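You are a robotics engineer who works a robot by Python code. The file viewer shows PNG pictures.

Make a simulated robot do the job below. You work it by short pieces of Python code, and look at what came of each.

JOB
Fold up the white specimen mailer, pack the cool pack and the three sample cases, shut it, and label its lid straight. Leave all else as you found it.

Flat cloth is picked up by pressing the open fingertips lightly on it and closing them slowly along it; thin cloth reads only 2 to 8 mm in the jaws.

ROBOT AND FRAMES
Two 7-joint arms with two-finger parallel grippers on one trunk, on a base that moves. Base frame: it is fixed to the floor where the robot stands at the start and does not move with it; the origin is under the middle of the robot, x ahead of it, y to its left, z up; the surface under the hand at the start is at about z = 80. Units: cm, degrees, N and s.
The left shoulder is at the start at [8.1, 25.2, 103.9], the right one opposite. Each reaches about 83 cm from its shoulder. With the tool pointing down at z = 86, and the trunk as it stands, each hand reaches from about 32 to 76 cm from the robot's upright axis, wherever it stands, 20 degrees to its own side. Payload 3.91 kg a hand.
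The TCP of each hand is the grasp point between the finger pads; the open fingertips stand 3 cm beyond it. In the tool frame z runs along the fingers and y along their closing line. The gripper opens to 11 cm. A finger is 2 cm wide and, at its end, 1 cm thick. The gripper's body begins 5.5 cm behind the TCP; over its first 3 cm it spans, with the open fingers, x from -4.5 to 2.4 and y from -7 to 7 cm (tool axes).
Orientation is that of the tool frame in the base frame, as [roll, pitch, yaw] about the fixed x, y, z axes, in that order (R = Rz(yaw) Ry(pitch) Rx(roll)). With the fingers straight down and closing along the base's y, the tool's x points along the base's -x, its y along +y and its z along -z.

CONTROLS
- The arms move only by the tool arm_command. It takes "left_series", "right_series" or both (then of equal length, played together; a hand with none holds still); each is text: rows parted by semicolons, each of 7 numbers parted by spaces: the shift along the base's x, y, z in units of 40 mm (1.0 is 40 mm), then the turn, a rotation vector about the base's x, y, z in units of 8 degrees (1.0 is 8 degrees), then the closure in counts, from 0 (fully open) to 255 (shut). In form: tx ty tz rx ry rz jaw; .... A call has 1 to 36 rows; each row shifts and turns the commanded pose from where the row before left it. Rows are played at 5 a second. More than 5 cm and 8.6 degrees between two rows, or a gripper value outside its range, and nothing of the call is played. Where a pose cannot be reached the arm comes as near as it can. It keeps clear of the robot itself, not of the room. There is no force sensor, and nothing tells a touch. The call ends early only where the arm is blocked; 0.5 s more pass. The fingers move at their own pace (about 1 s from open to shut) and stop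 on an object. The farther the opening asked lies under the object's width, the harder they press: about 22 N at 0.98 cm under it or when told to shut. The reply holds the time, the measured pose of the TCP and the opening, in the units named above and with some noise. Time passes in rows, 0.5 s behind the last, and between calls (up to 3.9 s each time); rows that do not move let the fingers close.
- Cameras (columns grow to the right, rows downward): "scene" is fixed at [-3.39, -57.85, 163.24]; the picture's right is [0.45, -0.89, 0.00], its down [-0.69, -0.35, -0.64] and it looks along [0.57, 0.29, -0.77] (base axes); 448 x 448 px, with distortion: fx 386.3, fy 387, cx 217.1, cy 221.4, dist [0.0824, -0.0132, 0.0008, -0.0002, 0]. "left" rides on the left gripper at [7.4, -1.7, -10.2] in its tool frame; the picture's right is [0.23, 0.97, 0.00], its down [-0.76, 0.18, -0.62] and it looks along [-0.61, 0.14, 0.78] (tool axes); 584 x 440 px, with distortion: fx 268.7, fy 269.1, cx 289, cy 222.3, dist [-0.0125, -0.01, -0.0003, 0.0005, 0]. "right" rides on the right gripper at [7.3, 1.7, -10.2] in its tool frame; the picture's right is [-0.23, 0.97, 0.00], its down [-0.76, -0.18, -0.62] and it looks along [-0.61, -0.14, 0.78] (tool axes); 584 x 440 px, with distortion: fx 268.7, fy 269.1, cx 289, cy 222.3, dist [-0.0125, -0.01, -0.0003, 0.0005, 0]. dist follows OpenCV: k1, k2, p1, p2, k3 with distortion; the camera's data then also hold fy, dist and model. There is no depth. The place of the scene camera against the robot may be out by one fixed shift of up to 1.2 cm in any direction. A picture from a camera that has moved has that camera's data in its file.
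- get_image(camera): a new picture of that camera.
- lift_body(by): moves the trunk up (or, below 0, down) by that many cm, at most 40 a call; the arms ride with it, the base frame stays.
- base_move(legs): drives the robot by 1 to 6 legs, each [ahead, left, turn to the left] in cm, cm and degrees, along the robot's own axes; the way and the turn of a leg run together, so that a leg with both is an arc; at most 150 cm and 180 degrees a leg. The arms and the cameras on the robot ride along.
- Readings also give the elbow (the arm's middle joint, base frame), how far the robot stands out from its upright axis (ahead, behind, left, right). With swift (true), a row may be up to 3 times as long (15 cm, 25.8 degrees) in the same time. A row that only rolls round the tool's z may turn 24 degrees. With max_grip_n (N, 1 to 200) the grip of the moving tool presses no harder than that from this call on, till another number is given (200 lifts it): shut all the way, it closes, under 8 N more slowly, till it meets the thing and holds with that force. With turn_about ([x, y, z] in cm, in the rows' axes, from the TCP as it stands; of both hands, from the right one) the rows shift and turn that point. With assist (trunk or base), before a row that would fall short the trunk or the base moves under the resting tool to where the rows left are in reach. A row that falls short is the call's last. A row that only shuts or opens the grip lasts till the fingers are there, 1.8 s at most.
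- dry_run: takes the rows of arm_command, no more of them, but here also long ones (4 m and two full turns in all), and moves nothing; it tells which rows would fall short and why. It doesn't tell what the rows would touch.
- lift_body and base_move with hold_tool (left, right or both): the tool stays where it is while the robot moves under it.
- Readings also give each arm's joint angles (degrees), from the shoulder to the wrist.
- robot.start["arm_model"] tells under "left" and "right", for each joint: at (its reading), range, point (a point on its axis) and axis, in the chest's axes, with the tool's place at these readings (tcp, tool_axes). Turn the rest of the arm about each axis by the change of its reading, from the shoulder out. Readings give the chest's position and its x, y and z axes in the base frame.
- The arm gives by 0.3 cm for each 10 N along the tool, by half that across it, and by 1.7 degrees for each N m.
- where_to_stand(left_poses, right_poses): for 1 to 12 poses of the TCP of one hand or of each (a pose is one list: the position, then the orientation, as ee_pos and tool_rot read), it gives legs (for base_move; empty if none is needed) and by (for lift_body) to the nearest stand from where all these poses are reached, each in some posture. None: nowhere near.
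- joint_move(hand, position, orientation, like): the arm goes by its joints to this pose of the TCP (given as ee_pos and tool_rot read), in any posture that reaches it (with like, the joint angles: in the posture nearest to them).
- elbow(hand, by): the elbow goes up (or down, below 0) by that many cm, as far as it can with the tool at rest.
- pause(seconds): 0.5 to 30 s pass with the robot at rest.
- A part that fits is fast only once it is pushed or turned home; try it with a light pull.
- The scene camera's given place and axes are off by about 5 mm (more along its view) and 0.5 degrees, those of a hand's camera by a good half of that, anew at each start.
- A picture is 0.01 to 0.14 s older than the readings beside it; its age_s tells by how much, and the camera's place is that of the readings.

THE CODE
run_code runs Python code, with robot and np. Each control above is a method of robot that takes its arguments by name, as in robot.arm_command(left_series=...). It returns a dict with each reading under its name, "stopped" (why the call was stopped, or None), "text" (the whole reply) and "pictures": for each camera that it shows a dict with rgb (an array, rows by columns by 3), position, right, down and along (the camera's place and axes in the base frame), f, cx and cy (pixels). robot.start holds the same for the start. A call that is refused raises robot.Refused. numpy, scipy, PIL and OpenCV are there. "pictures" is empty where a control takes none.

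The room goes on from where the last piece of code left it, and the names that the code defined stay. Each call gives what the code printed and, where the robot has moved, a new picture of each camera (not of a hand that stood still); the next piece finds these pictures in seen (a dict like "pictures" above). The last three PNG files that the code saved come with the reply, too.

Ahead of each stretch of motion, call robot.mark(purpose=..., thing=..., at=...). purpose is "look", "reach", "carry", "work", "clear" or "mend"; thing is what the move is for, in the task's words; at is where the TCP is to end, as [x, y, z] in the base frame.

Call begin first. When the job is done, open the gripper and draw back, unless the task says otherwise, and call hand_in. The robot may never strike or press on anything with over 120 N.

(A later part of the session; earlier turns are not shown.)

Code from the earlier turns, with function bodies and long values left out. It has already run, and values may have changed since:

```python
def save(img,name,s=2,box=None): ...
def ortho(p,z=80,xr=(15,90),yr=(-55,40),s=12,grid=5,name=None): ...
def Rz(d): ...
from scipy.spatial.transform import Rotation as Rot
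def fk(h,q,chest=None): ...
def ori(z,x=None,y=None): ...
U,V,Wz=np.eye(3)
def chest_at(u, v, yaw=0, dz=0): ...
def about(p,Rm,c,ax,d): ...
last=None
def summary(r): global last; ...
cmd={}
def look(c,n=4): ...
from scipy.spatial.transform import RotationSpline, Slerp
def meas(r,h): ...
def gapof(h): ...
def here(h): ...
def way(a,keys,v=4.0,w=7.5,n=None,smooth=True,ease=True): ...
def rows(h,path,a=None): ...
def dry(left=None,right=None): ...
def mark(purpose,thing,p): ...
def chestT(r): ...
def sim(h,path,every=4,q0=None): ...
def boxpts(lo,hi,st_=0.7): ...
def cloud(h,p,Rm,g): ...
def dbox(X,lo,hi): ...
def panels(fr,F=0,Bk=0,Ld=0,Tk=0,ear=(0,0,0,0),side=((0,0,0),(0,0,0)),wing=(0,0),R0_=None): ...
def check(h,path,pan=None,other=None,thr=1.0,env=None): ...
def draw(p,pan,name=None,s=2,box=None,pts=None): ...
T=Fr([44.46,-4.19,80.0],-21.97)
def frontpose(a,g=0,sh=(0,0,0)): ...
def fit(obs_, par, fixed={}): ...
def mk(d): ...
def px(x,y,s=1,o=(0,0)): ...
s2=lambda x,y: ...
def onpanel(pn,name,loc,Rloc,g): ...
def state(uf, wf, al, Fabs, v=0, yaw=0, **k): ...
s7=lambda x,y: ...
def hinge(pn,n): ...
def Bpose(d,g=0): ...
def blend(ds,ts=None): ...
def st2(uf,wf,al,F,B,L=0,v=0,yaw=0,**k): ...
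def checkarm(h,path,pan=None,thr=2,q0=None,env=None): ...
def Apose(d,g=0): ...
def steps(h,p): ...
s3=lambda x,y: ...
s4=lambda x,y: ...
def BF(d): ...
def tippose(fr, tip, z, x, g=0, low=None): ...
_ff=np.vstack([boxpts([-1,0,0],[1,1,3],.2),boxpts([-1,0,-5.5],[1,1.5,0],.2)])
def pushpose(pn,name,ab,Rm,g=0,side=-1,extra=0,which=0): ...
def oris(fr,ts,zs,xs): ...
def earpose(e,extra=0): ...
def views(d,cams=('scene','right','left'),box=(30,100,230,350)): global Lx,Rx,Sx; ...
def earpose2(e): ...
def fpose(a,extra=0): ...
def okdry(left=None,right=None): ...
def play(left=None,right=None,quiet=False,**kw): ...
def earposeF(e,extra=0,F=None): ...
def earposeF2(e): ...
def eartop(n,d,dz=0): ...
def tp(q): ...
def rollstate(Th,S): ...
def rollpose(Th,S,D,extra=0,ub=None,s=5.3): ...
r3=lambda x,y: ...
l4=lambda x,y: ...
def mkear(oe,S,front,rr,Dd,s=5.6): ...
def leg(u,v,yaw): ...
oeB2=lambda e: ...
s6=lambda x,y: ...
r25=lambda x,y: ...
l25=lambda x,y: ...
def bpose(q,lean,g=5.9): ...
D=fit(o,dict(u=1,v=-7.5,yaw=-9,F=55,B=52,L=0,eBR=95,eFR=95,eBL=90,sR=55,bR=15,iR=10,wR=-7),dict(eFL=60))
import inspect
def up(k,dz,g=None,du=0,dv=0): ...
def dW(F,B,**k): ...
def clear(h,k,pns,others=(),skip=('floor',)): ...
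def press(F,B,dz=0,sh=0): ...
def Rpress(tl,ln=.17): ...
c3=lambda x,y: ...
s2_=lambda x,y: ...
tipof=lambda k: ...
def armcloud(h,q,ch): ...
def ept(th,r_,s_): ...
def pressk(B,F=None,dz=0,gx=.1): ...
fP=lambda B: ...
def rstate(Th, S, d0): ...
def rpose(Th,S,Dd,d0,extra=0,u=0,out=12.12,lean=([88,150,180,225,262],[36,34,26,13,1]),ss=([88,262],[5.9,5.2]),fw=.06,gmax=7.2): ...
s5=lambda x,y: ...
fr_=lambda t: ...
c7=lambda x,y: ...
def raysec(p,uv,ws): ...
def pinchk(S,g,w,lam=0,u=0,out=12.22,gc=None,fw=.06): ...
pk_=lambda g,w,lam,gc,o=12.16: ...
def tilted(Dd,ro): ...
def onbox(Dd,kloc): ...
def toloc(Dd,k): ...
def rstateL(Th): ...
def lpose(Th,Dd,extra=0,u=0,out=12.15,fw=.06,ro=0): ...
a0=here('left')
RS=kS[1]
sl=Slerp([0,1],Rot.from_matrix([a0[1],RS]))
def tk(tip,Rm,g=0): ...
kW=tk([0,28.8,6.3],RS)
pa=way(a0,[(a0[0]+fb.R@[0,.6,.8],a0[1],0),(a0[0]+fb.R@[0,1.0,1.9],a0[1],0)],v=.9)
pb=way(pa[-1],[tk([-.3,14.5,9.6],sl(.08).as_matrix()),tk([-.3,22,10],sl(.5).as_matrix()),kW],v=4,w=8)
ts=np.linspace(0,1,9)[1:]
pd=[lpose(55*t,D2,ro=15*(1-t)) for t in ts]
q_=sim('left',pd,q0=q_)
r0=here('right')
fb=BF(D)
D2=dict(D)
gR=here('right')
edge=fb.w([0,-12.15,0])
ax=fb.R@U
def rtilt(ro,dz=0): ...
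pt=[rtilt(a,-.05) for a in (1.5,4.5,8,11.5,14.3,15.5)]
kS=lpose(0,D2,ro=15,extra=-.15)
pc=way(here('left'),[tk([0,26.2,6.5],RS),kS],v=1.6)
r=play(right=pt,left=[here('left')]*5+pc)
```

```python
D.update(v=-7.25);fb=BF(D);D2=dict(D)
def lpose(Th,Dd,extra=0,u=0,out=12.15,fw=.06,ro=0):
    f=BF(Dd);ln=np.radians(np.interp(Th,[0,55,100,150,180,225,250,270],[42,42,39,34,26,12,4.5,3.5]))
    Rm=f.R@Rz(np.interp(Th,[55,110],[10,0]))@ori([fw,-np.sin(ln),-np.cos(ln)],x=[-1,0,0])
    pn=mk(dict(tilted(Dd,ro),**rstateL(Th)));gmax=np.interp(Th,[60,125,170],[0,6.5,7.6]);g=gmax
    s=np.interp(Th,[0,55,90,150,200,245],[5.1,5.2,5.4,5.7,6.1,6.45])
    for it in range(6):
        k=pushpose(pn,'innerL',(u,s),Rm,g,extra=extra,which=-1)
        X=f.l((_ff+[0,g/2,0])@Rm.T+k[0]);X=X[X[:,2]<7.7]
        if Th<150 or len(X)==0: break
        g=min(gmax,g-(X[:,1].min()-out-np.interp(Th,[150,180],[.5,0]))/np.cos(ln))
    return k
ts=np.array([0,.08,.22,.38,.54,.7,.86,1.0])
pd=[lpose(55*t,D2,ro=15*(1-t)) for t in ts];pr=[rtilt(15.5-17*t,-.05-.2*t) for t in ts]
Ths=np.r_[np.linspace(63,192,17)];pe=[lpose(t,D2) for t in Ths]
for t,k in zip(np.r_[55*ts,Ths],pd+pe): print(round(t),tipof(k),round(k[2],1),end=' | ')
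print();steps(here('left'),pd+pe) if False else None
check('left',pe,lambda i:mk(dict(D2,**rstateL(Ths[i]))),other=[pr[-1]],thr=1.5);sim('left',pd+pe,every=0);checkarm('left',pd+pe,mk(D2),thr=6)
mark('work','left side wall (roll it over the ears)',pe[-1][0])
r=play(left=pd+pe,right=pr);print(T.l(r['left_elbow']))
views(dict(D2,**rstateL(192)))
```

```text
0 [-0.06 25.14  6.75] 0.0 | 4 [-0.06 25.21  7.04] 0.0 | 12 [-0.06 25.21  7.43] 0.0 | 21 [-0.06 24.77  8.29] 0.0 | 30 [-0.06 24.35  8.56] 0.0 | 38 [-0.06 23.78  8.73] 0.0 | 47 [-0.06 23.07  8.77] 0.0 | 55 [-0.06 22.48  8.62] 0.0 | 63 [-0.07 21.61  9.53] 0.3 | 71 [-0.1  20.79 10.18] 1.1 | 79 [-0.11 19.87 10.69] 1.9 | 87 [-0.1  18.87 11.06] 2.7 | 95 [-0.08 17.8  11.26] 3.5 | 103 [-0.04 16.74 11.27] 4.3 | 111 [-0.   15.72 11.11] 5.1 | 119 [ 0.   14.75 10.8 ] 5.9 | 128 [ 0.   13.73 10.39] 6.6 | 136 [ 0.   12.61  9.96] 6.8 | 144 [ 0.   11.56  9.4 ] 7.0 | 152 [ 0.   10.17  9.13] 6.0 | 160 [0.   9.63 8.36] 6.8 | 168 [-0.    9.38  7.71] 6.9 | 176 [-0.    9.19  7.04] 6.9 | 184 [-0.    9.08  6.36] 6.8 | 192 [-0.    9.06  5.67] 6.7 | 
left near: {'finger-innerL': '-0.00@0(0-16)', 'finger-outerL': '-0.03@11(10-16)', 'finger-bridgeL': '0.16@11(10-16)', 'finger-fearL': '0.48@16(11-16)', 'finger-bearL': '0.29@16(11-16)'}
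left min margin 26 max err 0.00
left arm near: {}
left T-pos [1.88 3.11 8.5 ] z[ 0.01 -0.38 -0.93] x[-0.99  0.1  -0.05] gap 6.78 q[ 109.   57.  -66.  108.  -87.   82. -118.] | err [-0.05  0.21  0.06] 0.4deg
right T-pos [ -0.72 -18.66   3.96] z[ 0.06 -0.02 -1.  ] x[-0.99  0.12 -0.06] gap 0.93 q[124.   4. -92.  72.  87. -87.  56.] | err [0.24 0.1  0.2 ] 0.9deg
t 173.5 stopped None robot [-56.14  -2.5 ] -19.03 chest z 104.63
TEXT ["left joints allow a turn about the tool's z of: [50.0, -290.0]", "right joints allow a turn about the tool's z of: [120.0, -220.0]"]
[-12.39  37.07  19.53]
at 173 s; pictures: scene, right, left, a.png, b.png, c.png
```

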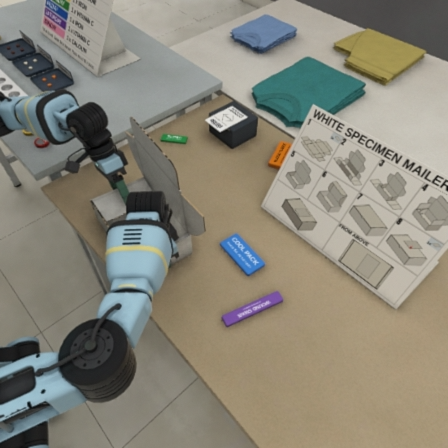

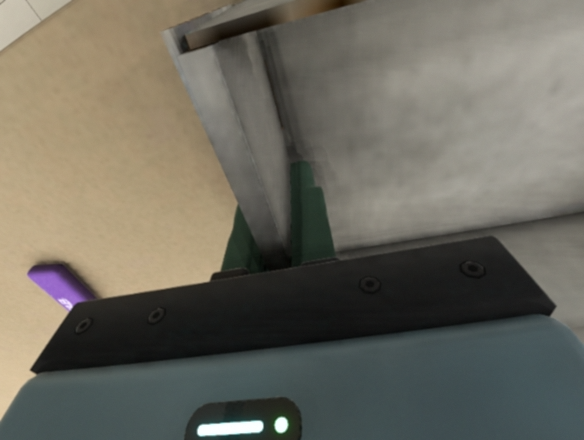

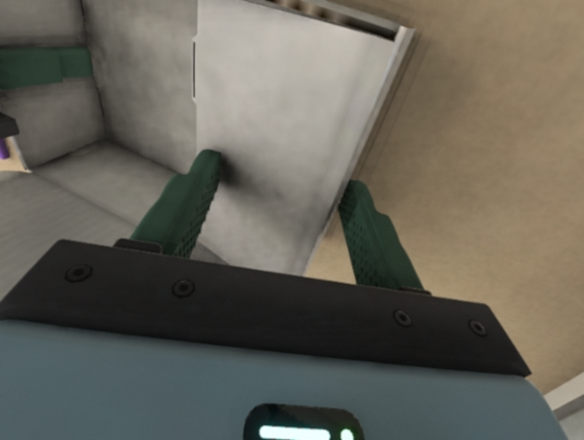

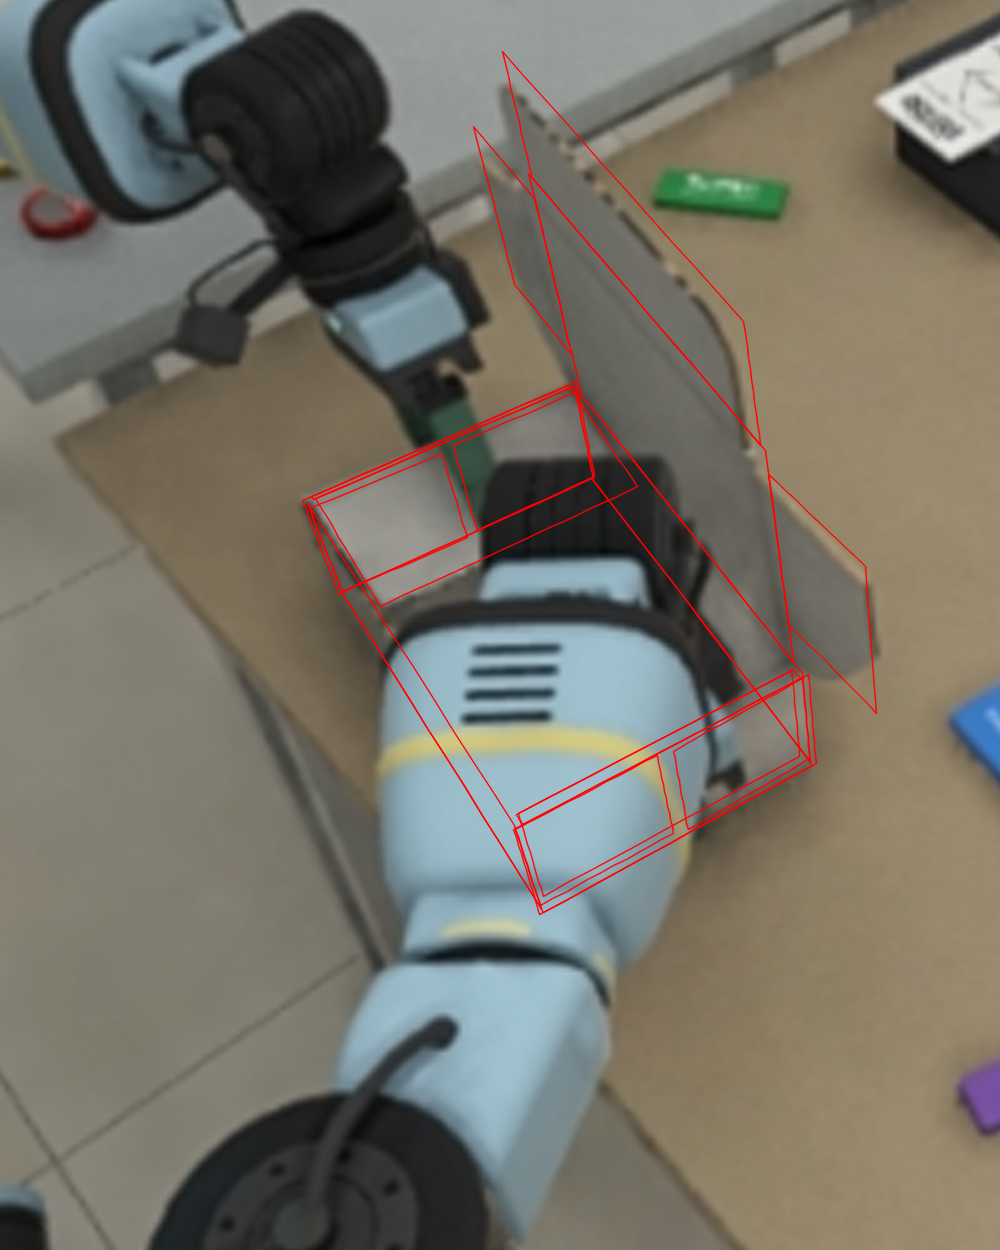

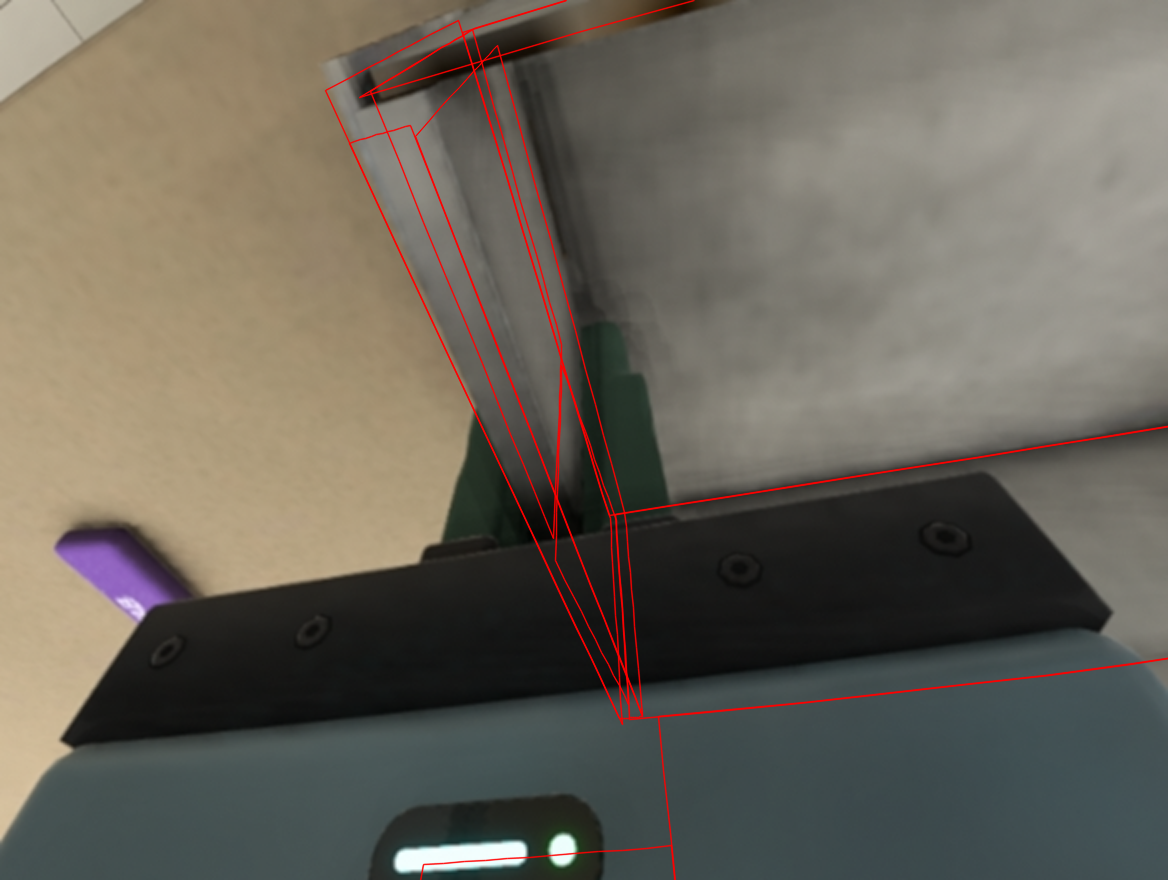

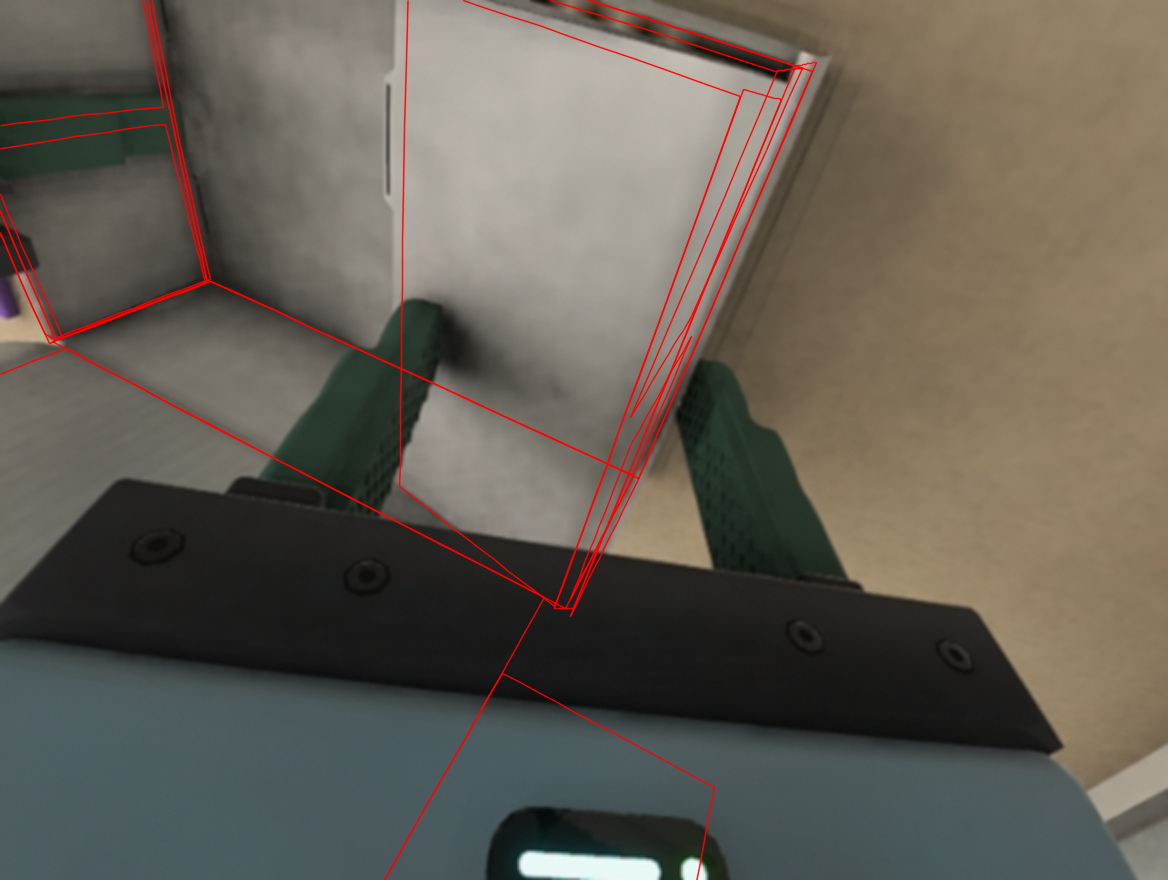

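```python
D.update(v=-7.12);fb=BF(D);D2=dict(D)
Ths=np.linspace(198,244,8);pf=[lpose(t,D2,out=12.12) for t in Ths]
pf=[(k[0],k[1],k[2]-.2) for k in pf]
pl_=lambda g,w,lam,gc,o=12.15:pinchk('L',g,w,lam,gc=gc,out=o)
pg=[pl_(2.9,1.38,5,2.5),pl_(2.3,1.3,4.5,1.7),pl_(1.7,1.3,4.5,.8),pl_(1.25,1.32,4.5,0),pl_(1.1,1.32,4.2,0),pl_(1.0,1.32,3,0),pl_(.9,1.3,1.2,0),pl_(.87,1.3,0,0)]
for k in pf+pg: print(tipof(k),round(k[2],1),end=' | ')
mark('work','left inner wall (down and out against the ears)',pg[-1][0])
r=play(left=pf+pg);print(tipof(meas(r,'left')))
Lx=look('left');save(Lx['rgb'],'c.png',s=4,box=(160,0,450,290))
```

```text
[-0.    9.07  5.17] 6.3 | [-0.    9.14  4.63] 6.1 | [-0.    9.24  4.1 ] 5.8 | [-0.    9.39  3.59] 5.5 | [-0.    9.57  3.1 ] 5.0 | [-0.    9.79  2.64] 4.6 | [-0.   10.05  2.22] 4.0 | [ 0.   10.33  1.86] 3.4 | [ 0.   10.7   1.38] 2.5 | [ 0.  11.   1.3] 1.7 | [ 0.  11.3  1.3] 0.8 | [-0.   11.53  1.32] 0 | [ 0.   11.6   1.32] 0 | [ 0.   11.65  1.32] 0 | [ 0.  11.7  1.3] 0 | [ 0.   11.71  1.3 ] 0 | left T-pos [2.02 4.03 5.09] z[ 0.06 -0.04 -1.  ] x[-0.99  0.12 -0.06] gap 2.54 q[ 114.   50.  -76.  107.  -97.   95. -113.] | err [-0.09 -0.51  0.8 ] 1.7deg
right T-pos [ -0.97 -18.58   4.03] z[ 0.06 -0.02 -1.  ] x[-0.99  0.12 -0.07] gap 0.93 q[124.   4. -92.  72.  87. -87.  56.] | err [-0.01  0.18  0.27] 0.9deg
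t 176.9 stopped None robot [-56.14  -2.5 ] -19.03 chest z 104.58
TEXT ["left joints allow a turn about the tool's z of: [60.0, -290.0]"]
[-0.02 11.11  2.1 ]
at 177 s; pictures: scene, left, c.png
```

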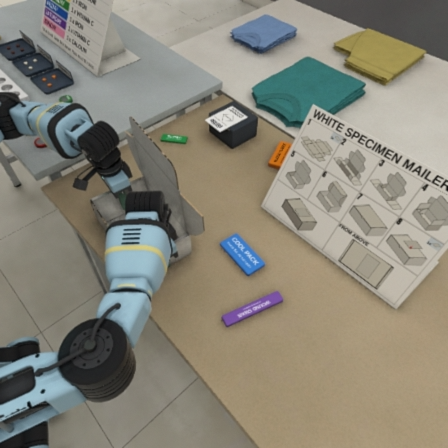

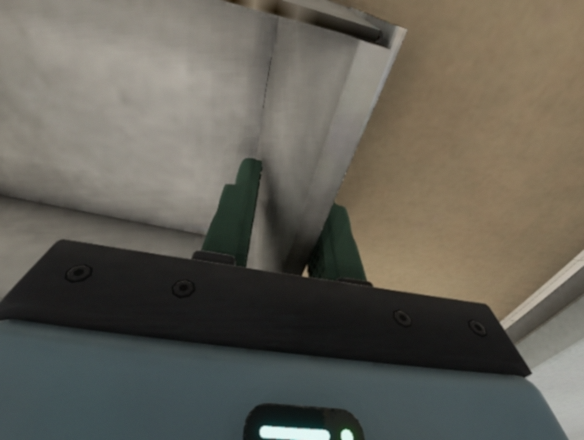

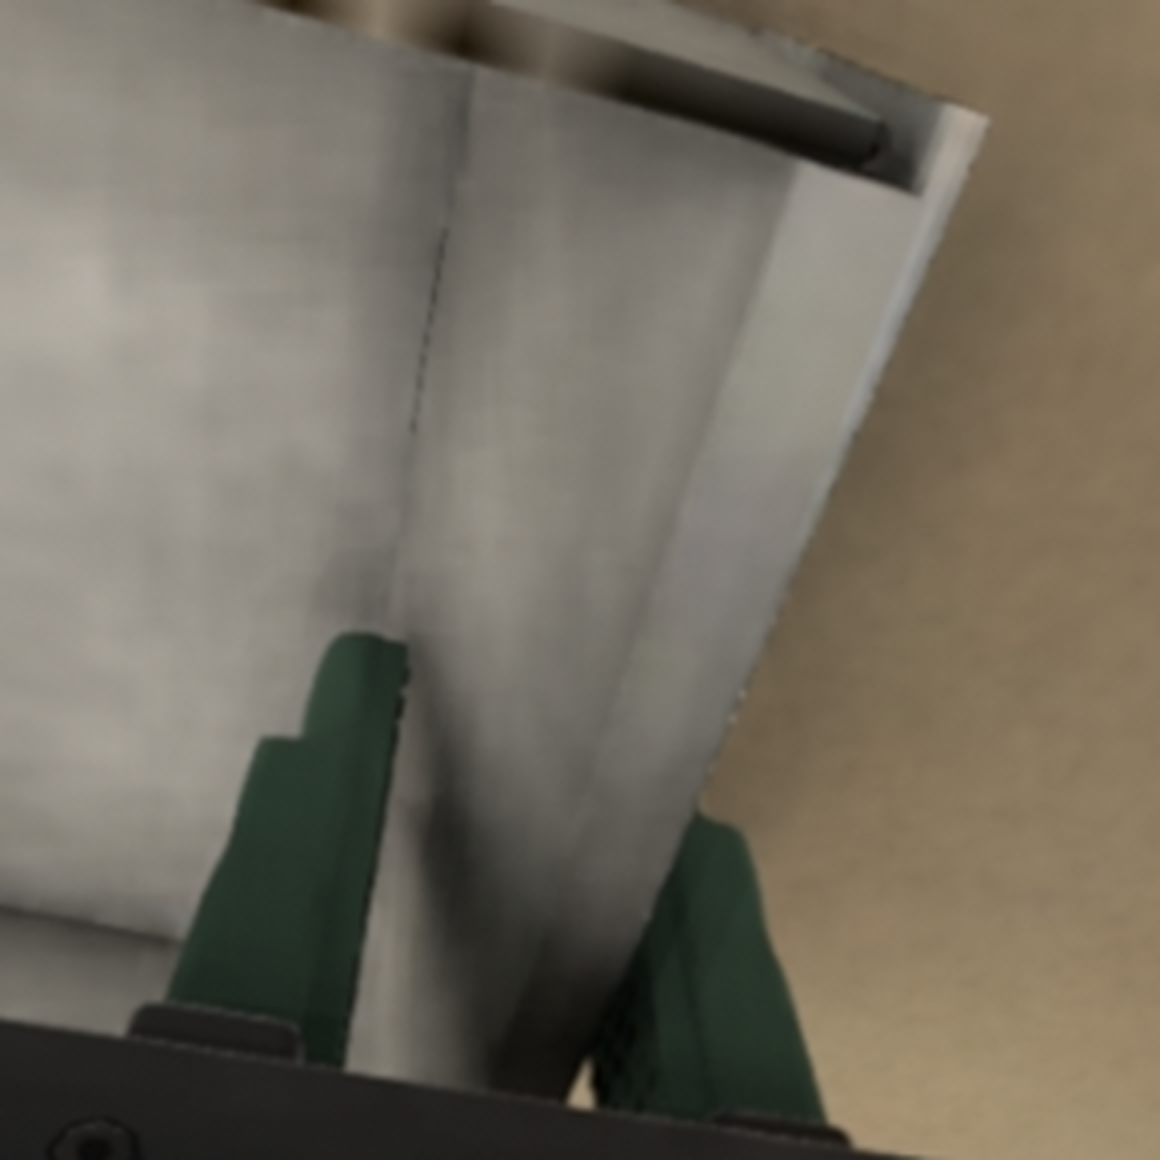

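```python
m=meas(last,'left')
ph=[((cmd['left'][0]+m[0])/2,cmd['left'][1],1.5),pl_(2.7,2.1,1,2.7,12.35),pl_(3.3,2.0,.5,3.4,12.4),pl_(3.6,1.5,-.5,3.7,12.45),pl_(3.65,1.15,-1,3.7,12.48)]
pi_=[pl_(3.2,1.15,-.5,2.9,12.42),pl_(2.7,1.2,1.2,2.0,12.33),pl_(2.2,1.25,2.8,1.2,12.3),pl_(1.8,1.3,4,.5,12.3),pl_(1.45,1.33,4.8,0,12.3),pl_(1.2,1.35,5,0,12.3),pl_(1.1,1.35,5,0,12.3),pl_(1.0,1.33,3,0,12.3),pl_(.9,1.3,1.2,0,12.3),pl_(.87,1.3,0,0,12.3)]
mark('work','left inner wall (press its foot out against the ears)',pi_[-1][0])
r=play(left=ph+pi_);print(tipof(meas(r,'left')))
Lx=look('left');save(Lx['rgb'],'c.png',s=4,box=(160,0,450,290))
```

```text
left T-pos [2.13 4.82 4.4 ] z[ 0.06 -0.01 -1.  ] x[-0.99  0.12 -0.06] gap 0.89 q[ 113.   50.  -76.  106.  -98.   96. -113.] | err [0.01 0.13 0.11] 0.0deg
right T-pos [ -0.92 -18.59   4.03] z[ 0.06 -0.02 -1.  ] x[-0.99  0.12 -0.07] gap 0.93 q[124.   4. -92.  72.  87. -87.  56.] | err [0.04 0.17 0.27] 0.9deg
t 180.4 stopped None robot [-56.14  -2.5 ] -19.03 chest z 104.61
TEXT ["left joints allow a turn about the tool's z of: [60.0, -290.0]"]
[-0.01 12.    1.41]
at 180 s; pictures: scene, left, c.png
```

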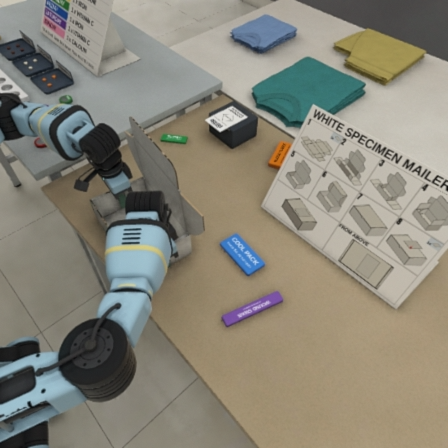

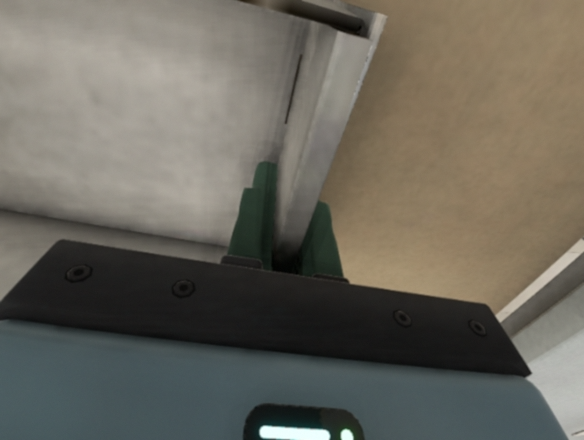

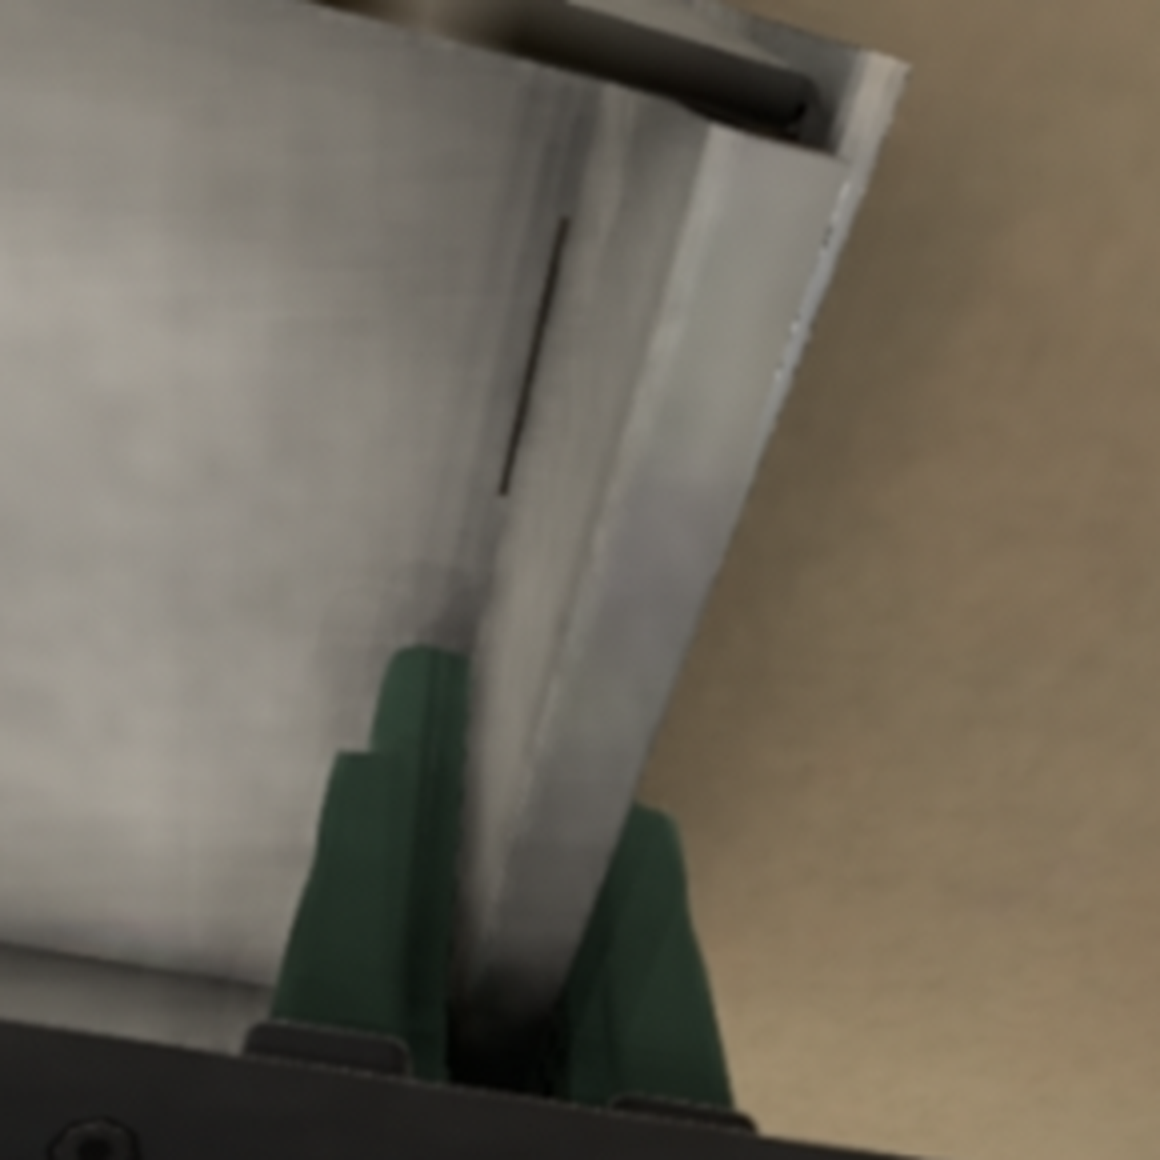

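```python
w0=tipof(meas(last,'left'))[2]
mark('work','left inner wall (press its top down, tabs into the slots)',pl_(.87,.8,0,0,12.4)[0])
r=play(left=[pl_(.87,.95,0,0,12.38),pl_(.87,.5,0,0,12.48),pl_(.87,.1,0,0,12.58),pl_(.87,-.25,0,0,12.65)],quiet=True)
for wc in (-.25,-.55,-.8):
    if wc<-.3: r=play(left=[pl_(.87,wc,0,0,12.68)],quiet=True)
    t_=tipof(meas(r,'left'));print(wc,t_,'slip %.2f'%(w0-t_[2]),'force %.0f'%((t_[2]-wc)/.03),r['left_finger_gap'])
    if w0-t_[2]>.35: break
summary(r)
Lx=look('left');save(Lx['rgb'],'c.png',s=4,box=(160,0,450,290))
```

```text
TEXT ["left joints allow a turn about the tool's z of: [60.0, -290.0]"]
-0.25 [ 0.06 11.91  1.12] slip 0.29 force 46 0.96
TEXT ["left joints allow a turn about the tool's z of: [60.0, -290.0]"]
-0.55 [-0.08 11.89  0.71] slip 0.70 force 42 0.95
left T-pos [2.02 4.73 3.7 ] z[ 0.07 -0.01 -1.  ] x[-0.99  0.12 -0.07] gap 0.95 q[ 112.   50.  -76.  107.  -99.   95. -113.] | err [-0.15 -0.33  1.26] 0.6deg
right T-pos [ -0.95 -18.58   4.03] z[ 0.06 -0.02 -1.  ] x[-0.99  0.12 -0.07] gap 0.93 q[124.   4. -92.  72.  87. -87.  56.] | err [0.01 0.18 0.27] 1.0deg
t 182.0 stopped None robot [-56.14  -2.5 ] -19.03 chest z 104.64
at 182 s; pictures: scene, left, c.png
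```

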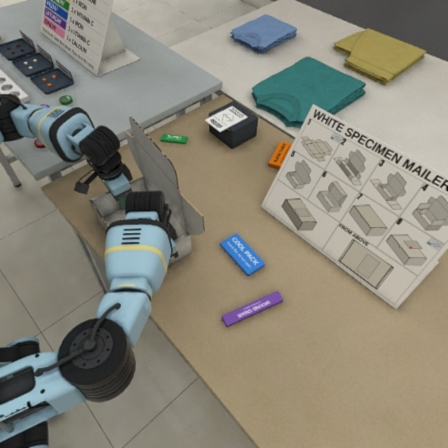

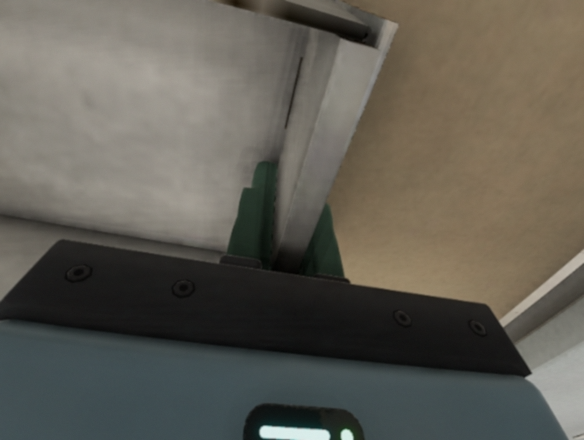

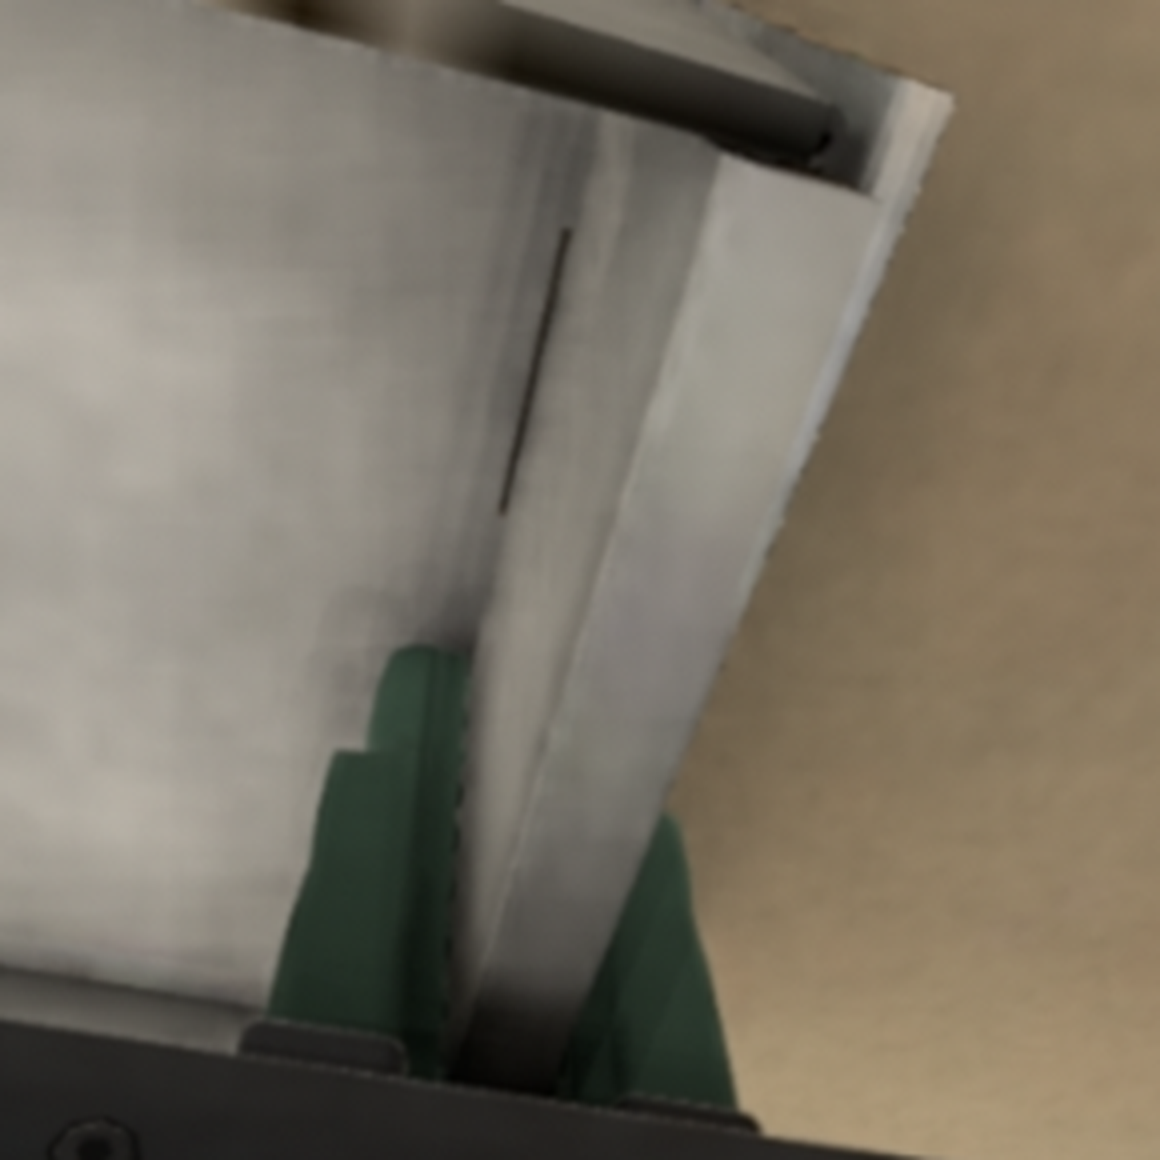

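```python
r=play(left=[pl_(.87,0.,0,0,12.55),pl_(.87,.5,0,0,12.4),pl_(.87,.65,0,2.4,12.3),pl_(.87,.85,0,2.4,12.3),pl_(.87,1.1,0,2.4,12.3)])
print(tipof(meas(r,'left')))
Lx=look('left');save(Lx['rgb'],'c.png',s=4,box=(160,0,450,290))
Sx=look('scene',8);save(Sx['rgb'],'a.png',s=3)
```

```text
left T-pos [2.12 4.78 4.15] z[ 0.06 -0.01 -1.  ] x[-0.99  0.12 -0.06] gap 2.41 q[ 113.   50.  -76.  107.  -99.   96. -113.] | err [-0.01  0.1   0.06] 0.2deg
right T-pos [ -0.95 -18.57   4.02] z[ 0.06 -0.02 -1.  ] x[-0.99  0.12 -0.07] gap 0.93 q[124.   4. -92.  72.  87. -87.  56.] | err [0.01 0.19 0.26] 0.9deg
t 183.3 stopped None robot [-56.14  -2.5 ] -19.03 chest z 104.59
TEXT ["left joints allow a turn about the tool's z of: [60.0, -290.0]"]
[-0.01 11.96  1.16]
at 183 s; pictures: scene, left, c.png, a.png
```

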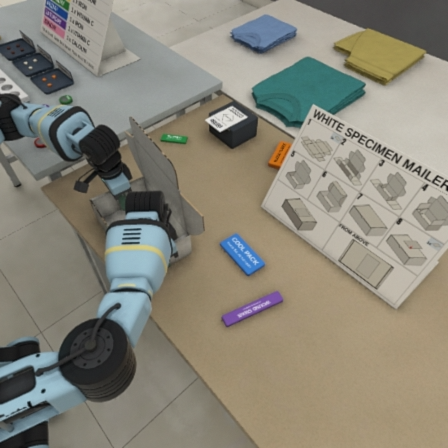

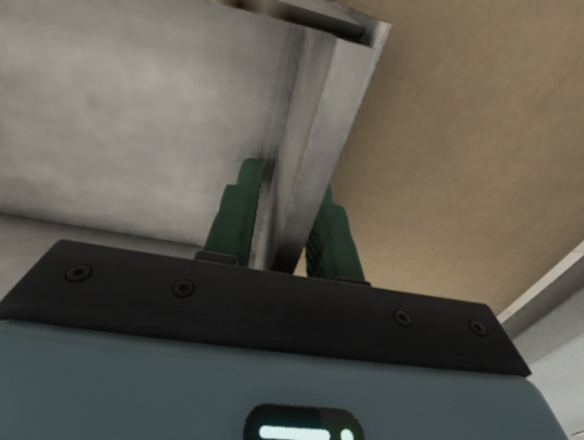

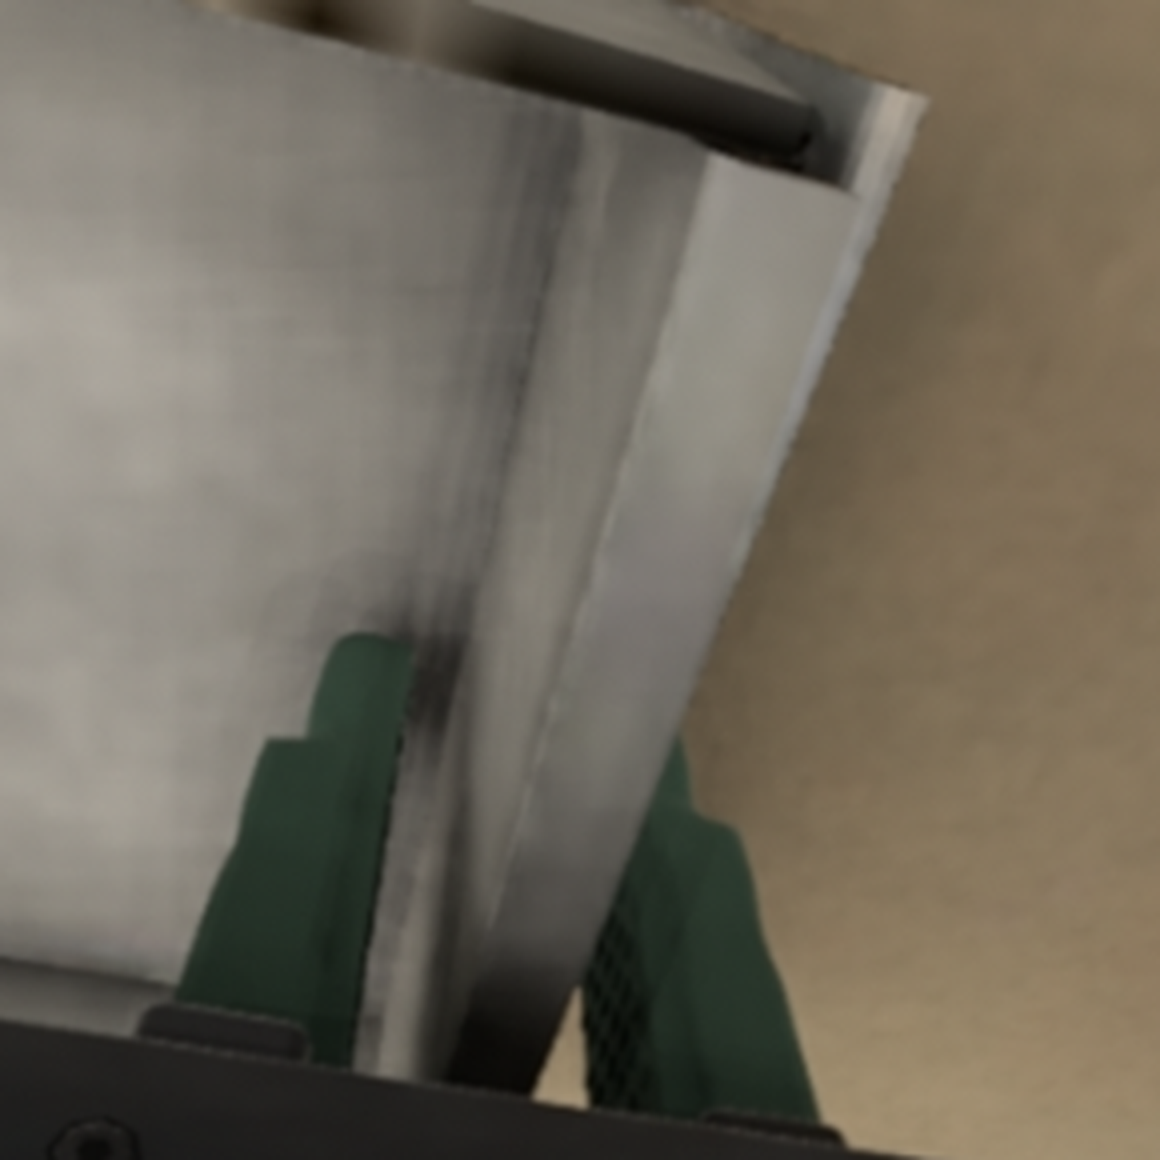

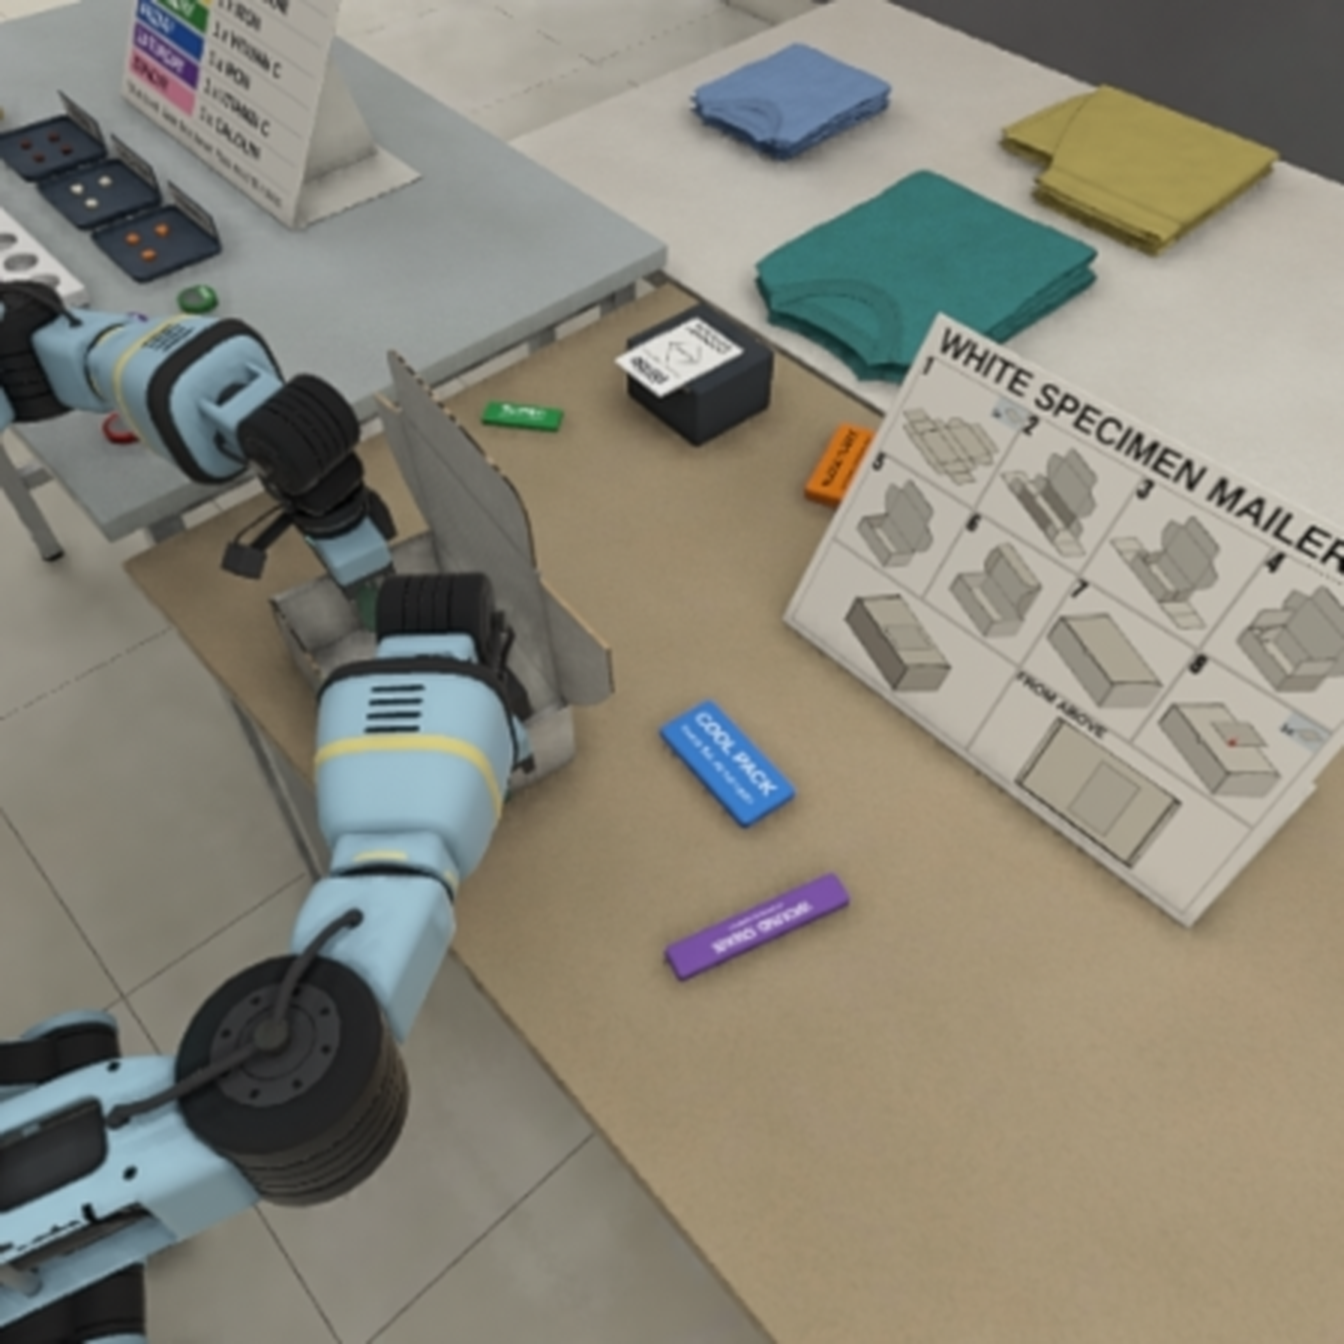

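```python
D.update(u=.85,v=-7.02,yaw=-6.8,F=90,B=90,L=1.5,eFL=90,eBL=90,eFR=90,eBR=90,sL=90,bL=90,iL=90,wR=-4);fb=BF(D)
Sx=look('scene',16)
save(Sx['rgb'],'a.png',s=10,box=(210,225,300,335))
save(Sx['rgb'],'b.png',s=9,box=(150,90,305,180))
ortho(Sx,z=1.5,xr=(-5,65),yr=(-50,30),s=14,grid=5,name='c.png');
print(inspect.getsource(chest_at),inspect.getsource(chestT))
print(chestT(last))
for h in('left','right'): print(h,fk(h,np.array(last[h+'_joint angles']),chestT(last))[2])
print({h:[j['range'] for j in robot.start['arm_model'][h]['joints']] if 'joints' in robot.start['arm_model'][h] else None for h in('left','right')})
```

```text
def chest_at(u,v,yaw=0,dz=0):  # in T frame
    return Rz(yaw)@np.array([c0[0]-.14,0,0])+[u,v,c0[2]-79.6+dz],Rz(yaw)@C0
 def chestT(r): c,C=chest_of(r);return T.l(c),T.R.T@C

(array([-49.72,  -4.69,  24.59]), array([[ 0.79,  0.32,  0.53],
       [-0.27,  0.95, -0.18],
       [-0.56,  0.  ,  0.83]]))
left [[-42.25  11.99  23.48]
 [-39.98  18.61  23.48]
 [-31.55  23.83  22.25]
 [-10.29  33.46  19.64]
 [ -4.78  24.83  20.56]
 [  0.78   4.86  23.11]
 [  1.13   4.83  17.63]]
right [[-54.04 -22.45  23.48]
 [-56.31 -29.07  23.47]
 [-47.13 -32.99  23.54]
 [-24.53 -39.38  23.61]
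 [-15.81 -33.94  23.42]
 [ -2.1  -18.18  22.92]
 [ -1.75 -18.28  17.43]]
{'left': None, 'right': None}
at 183 s; pictures: a.png, b.png, c.png
```

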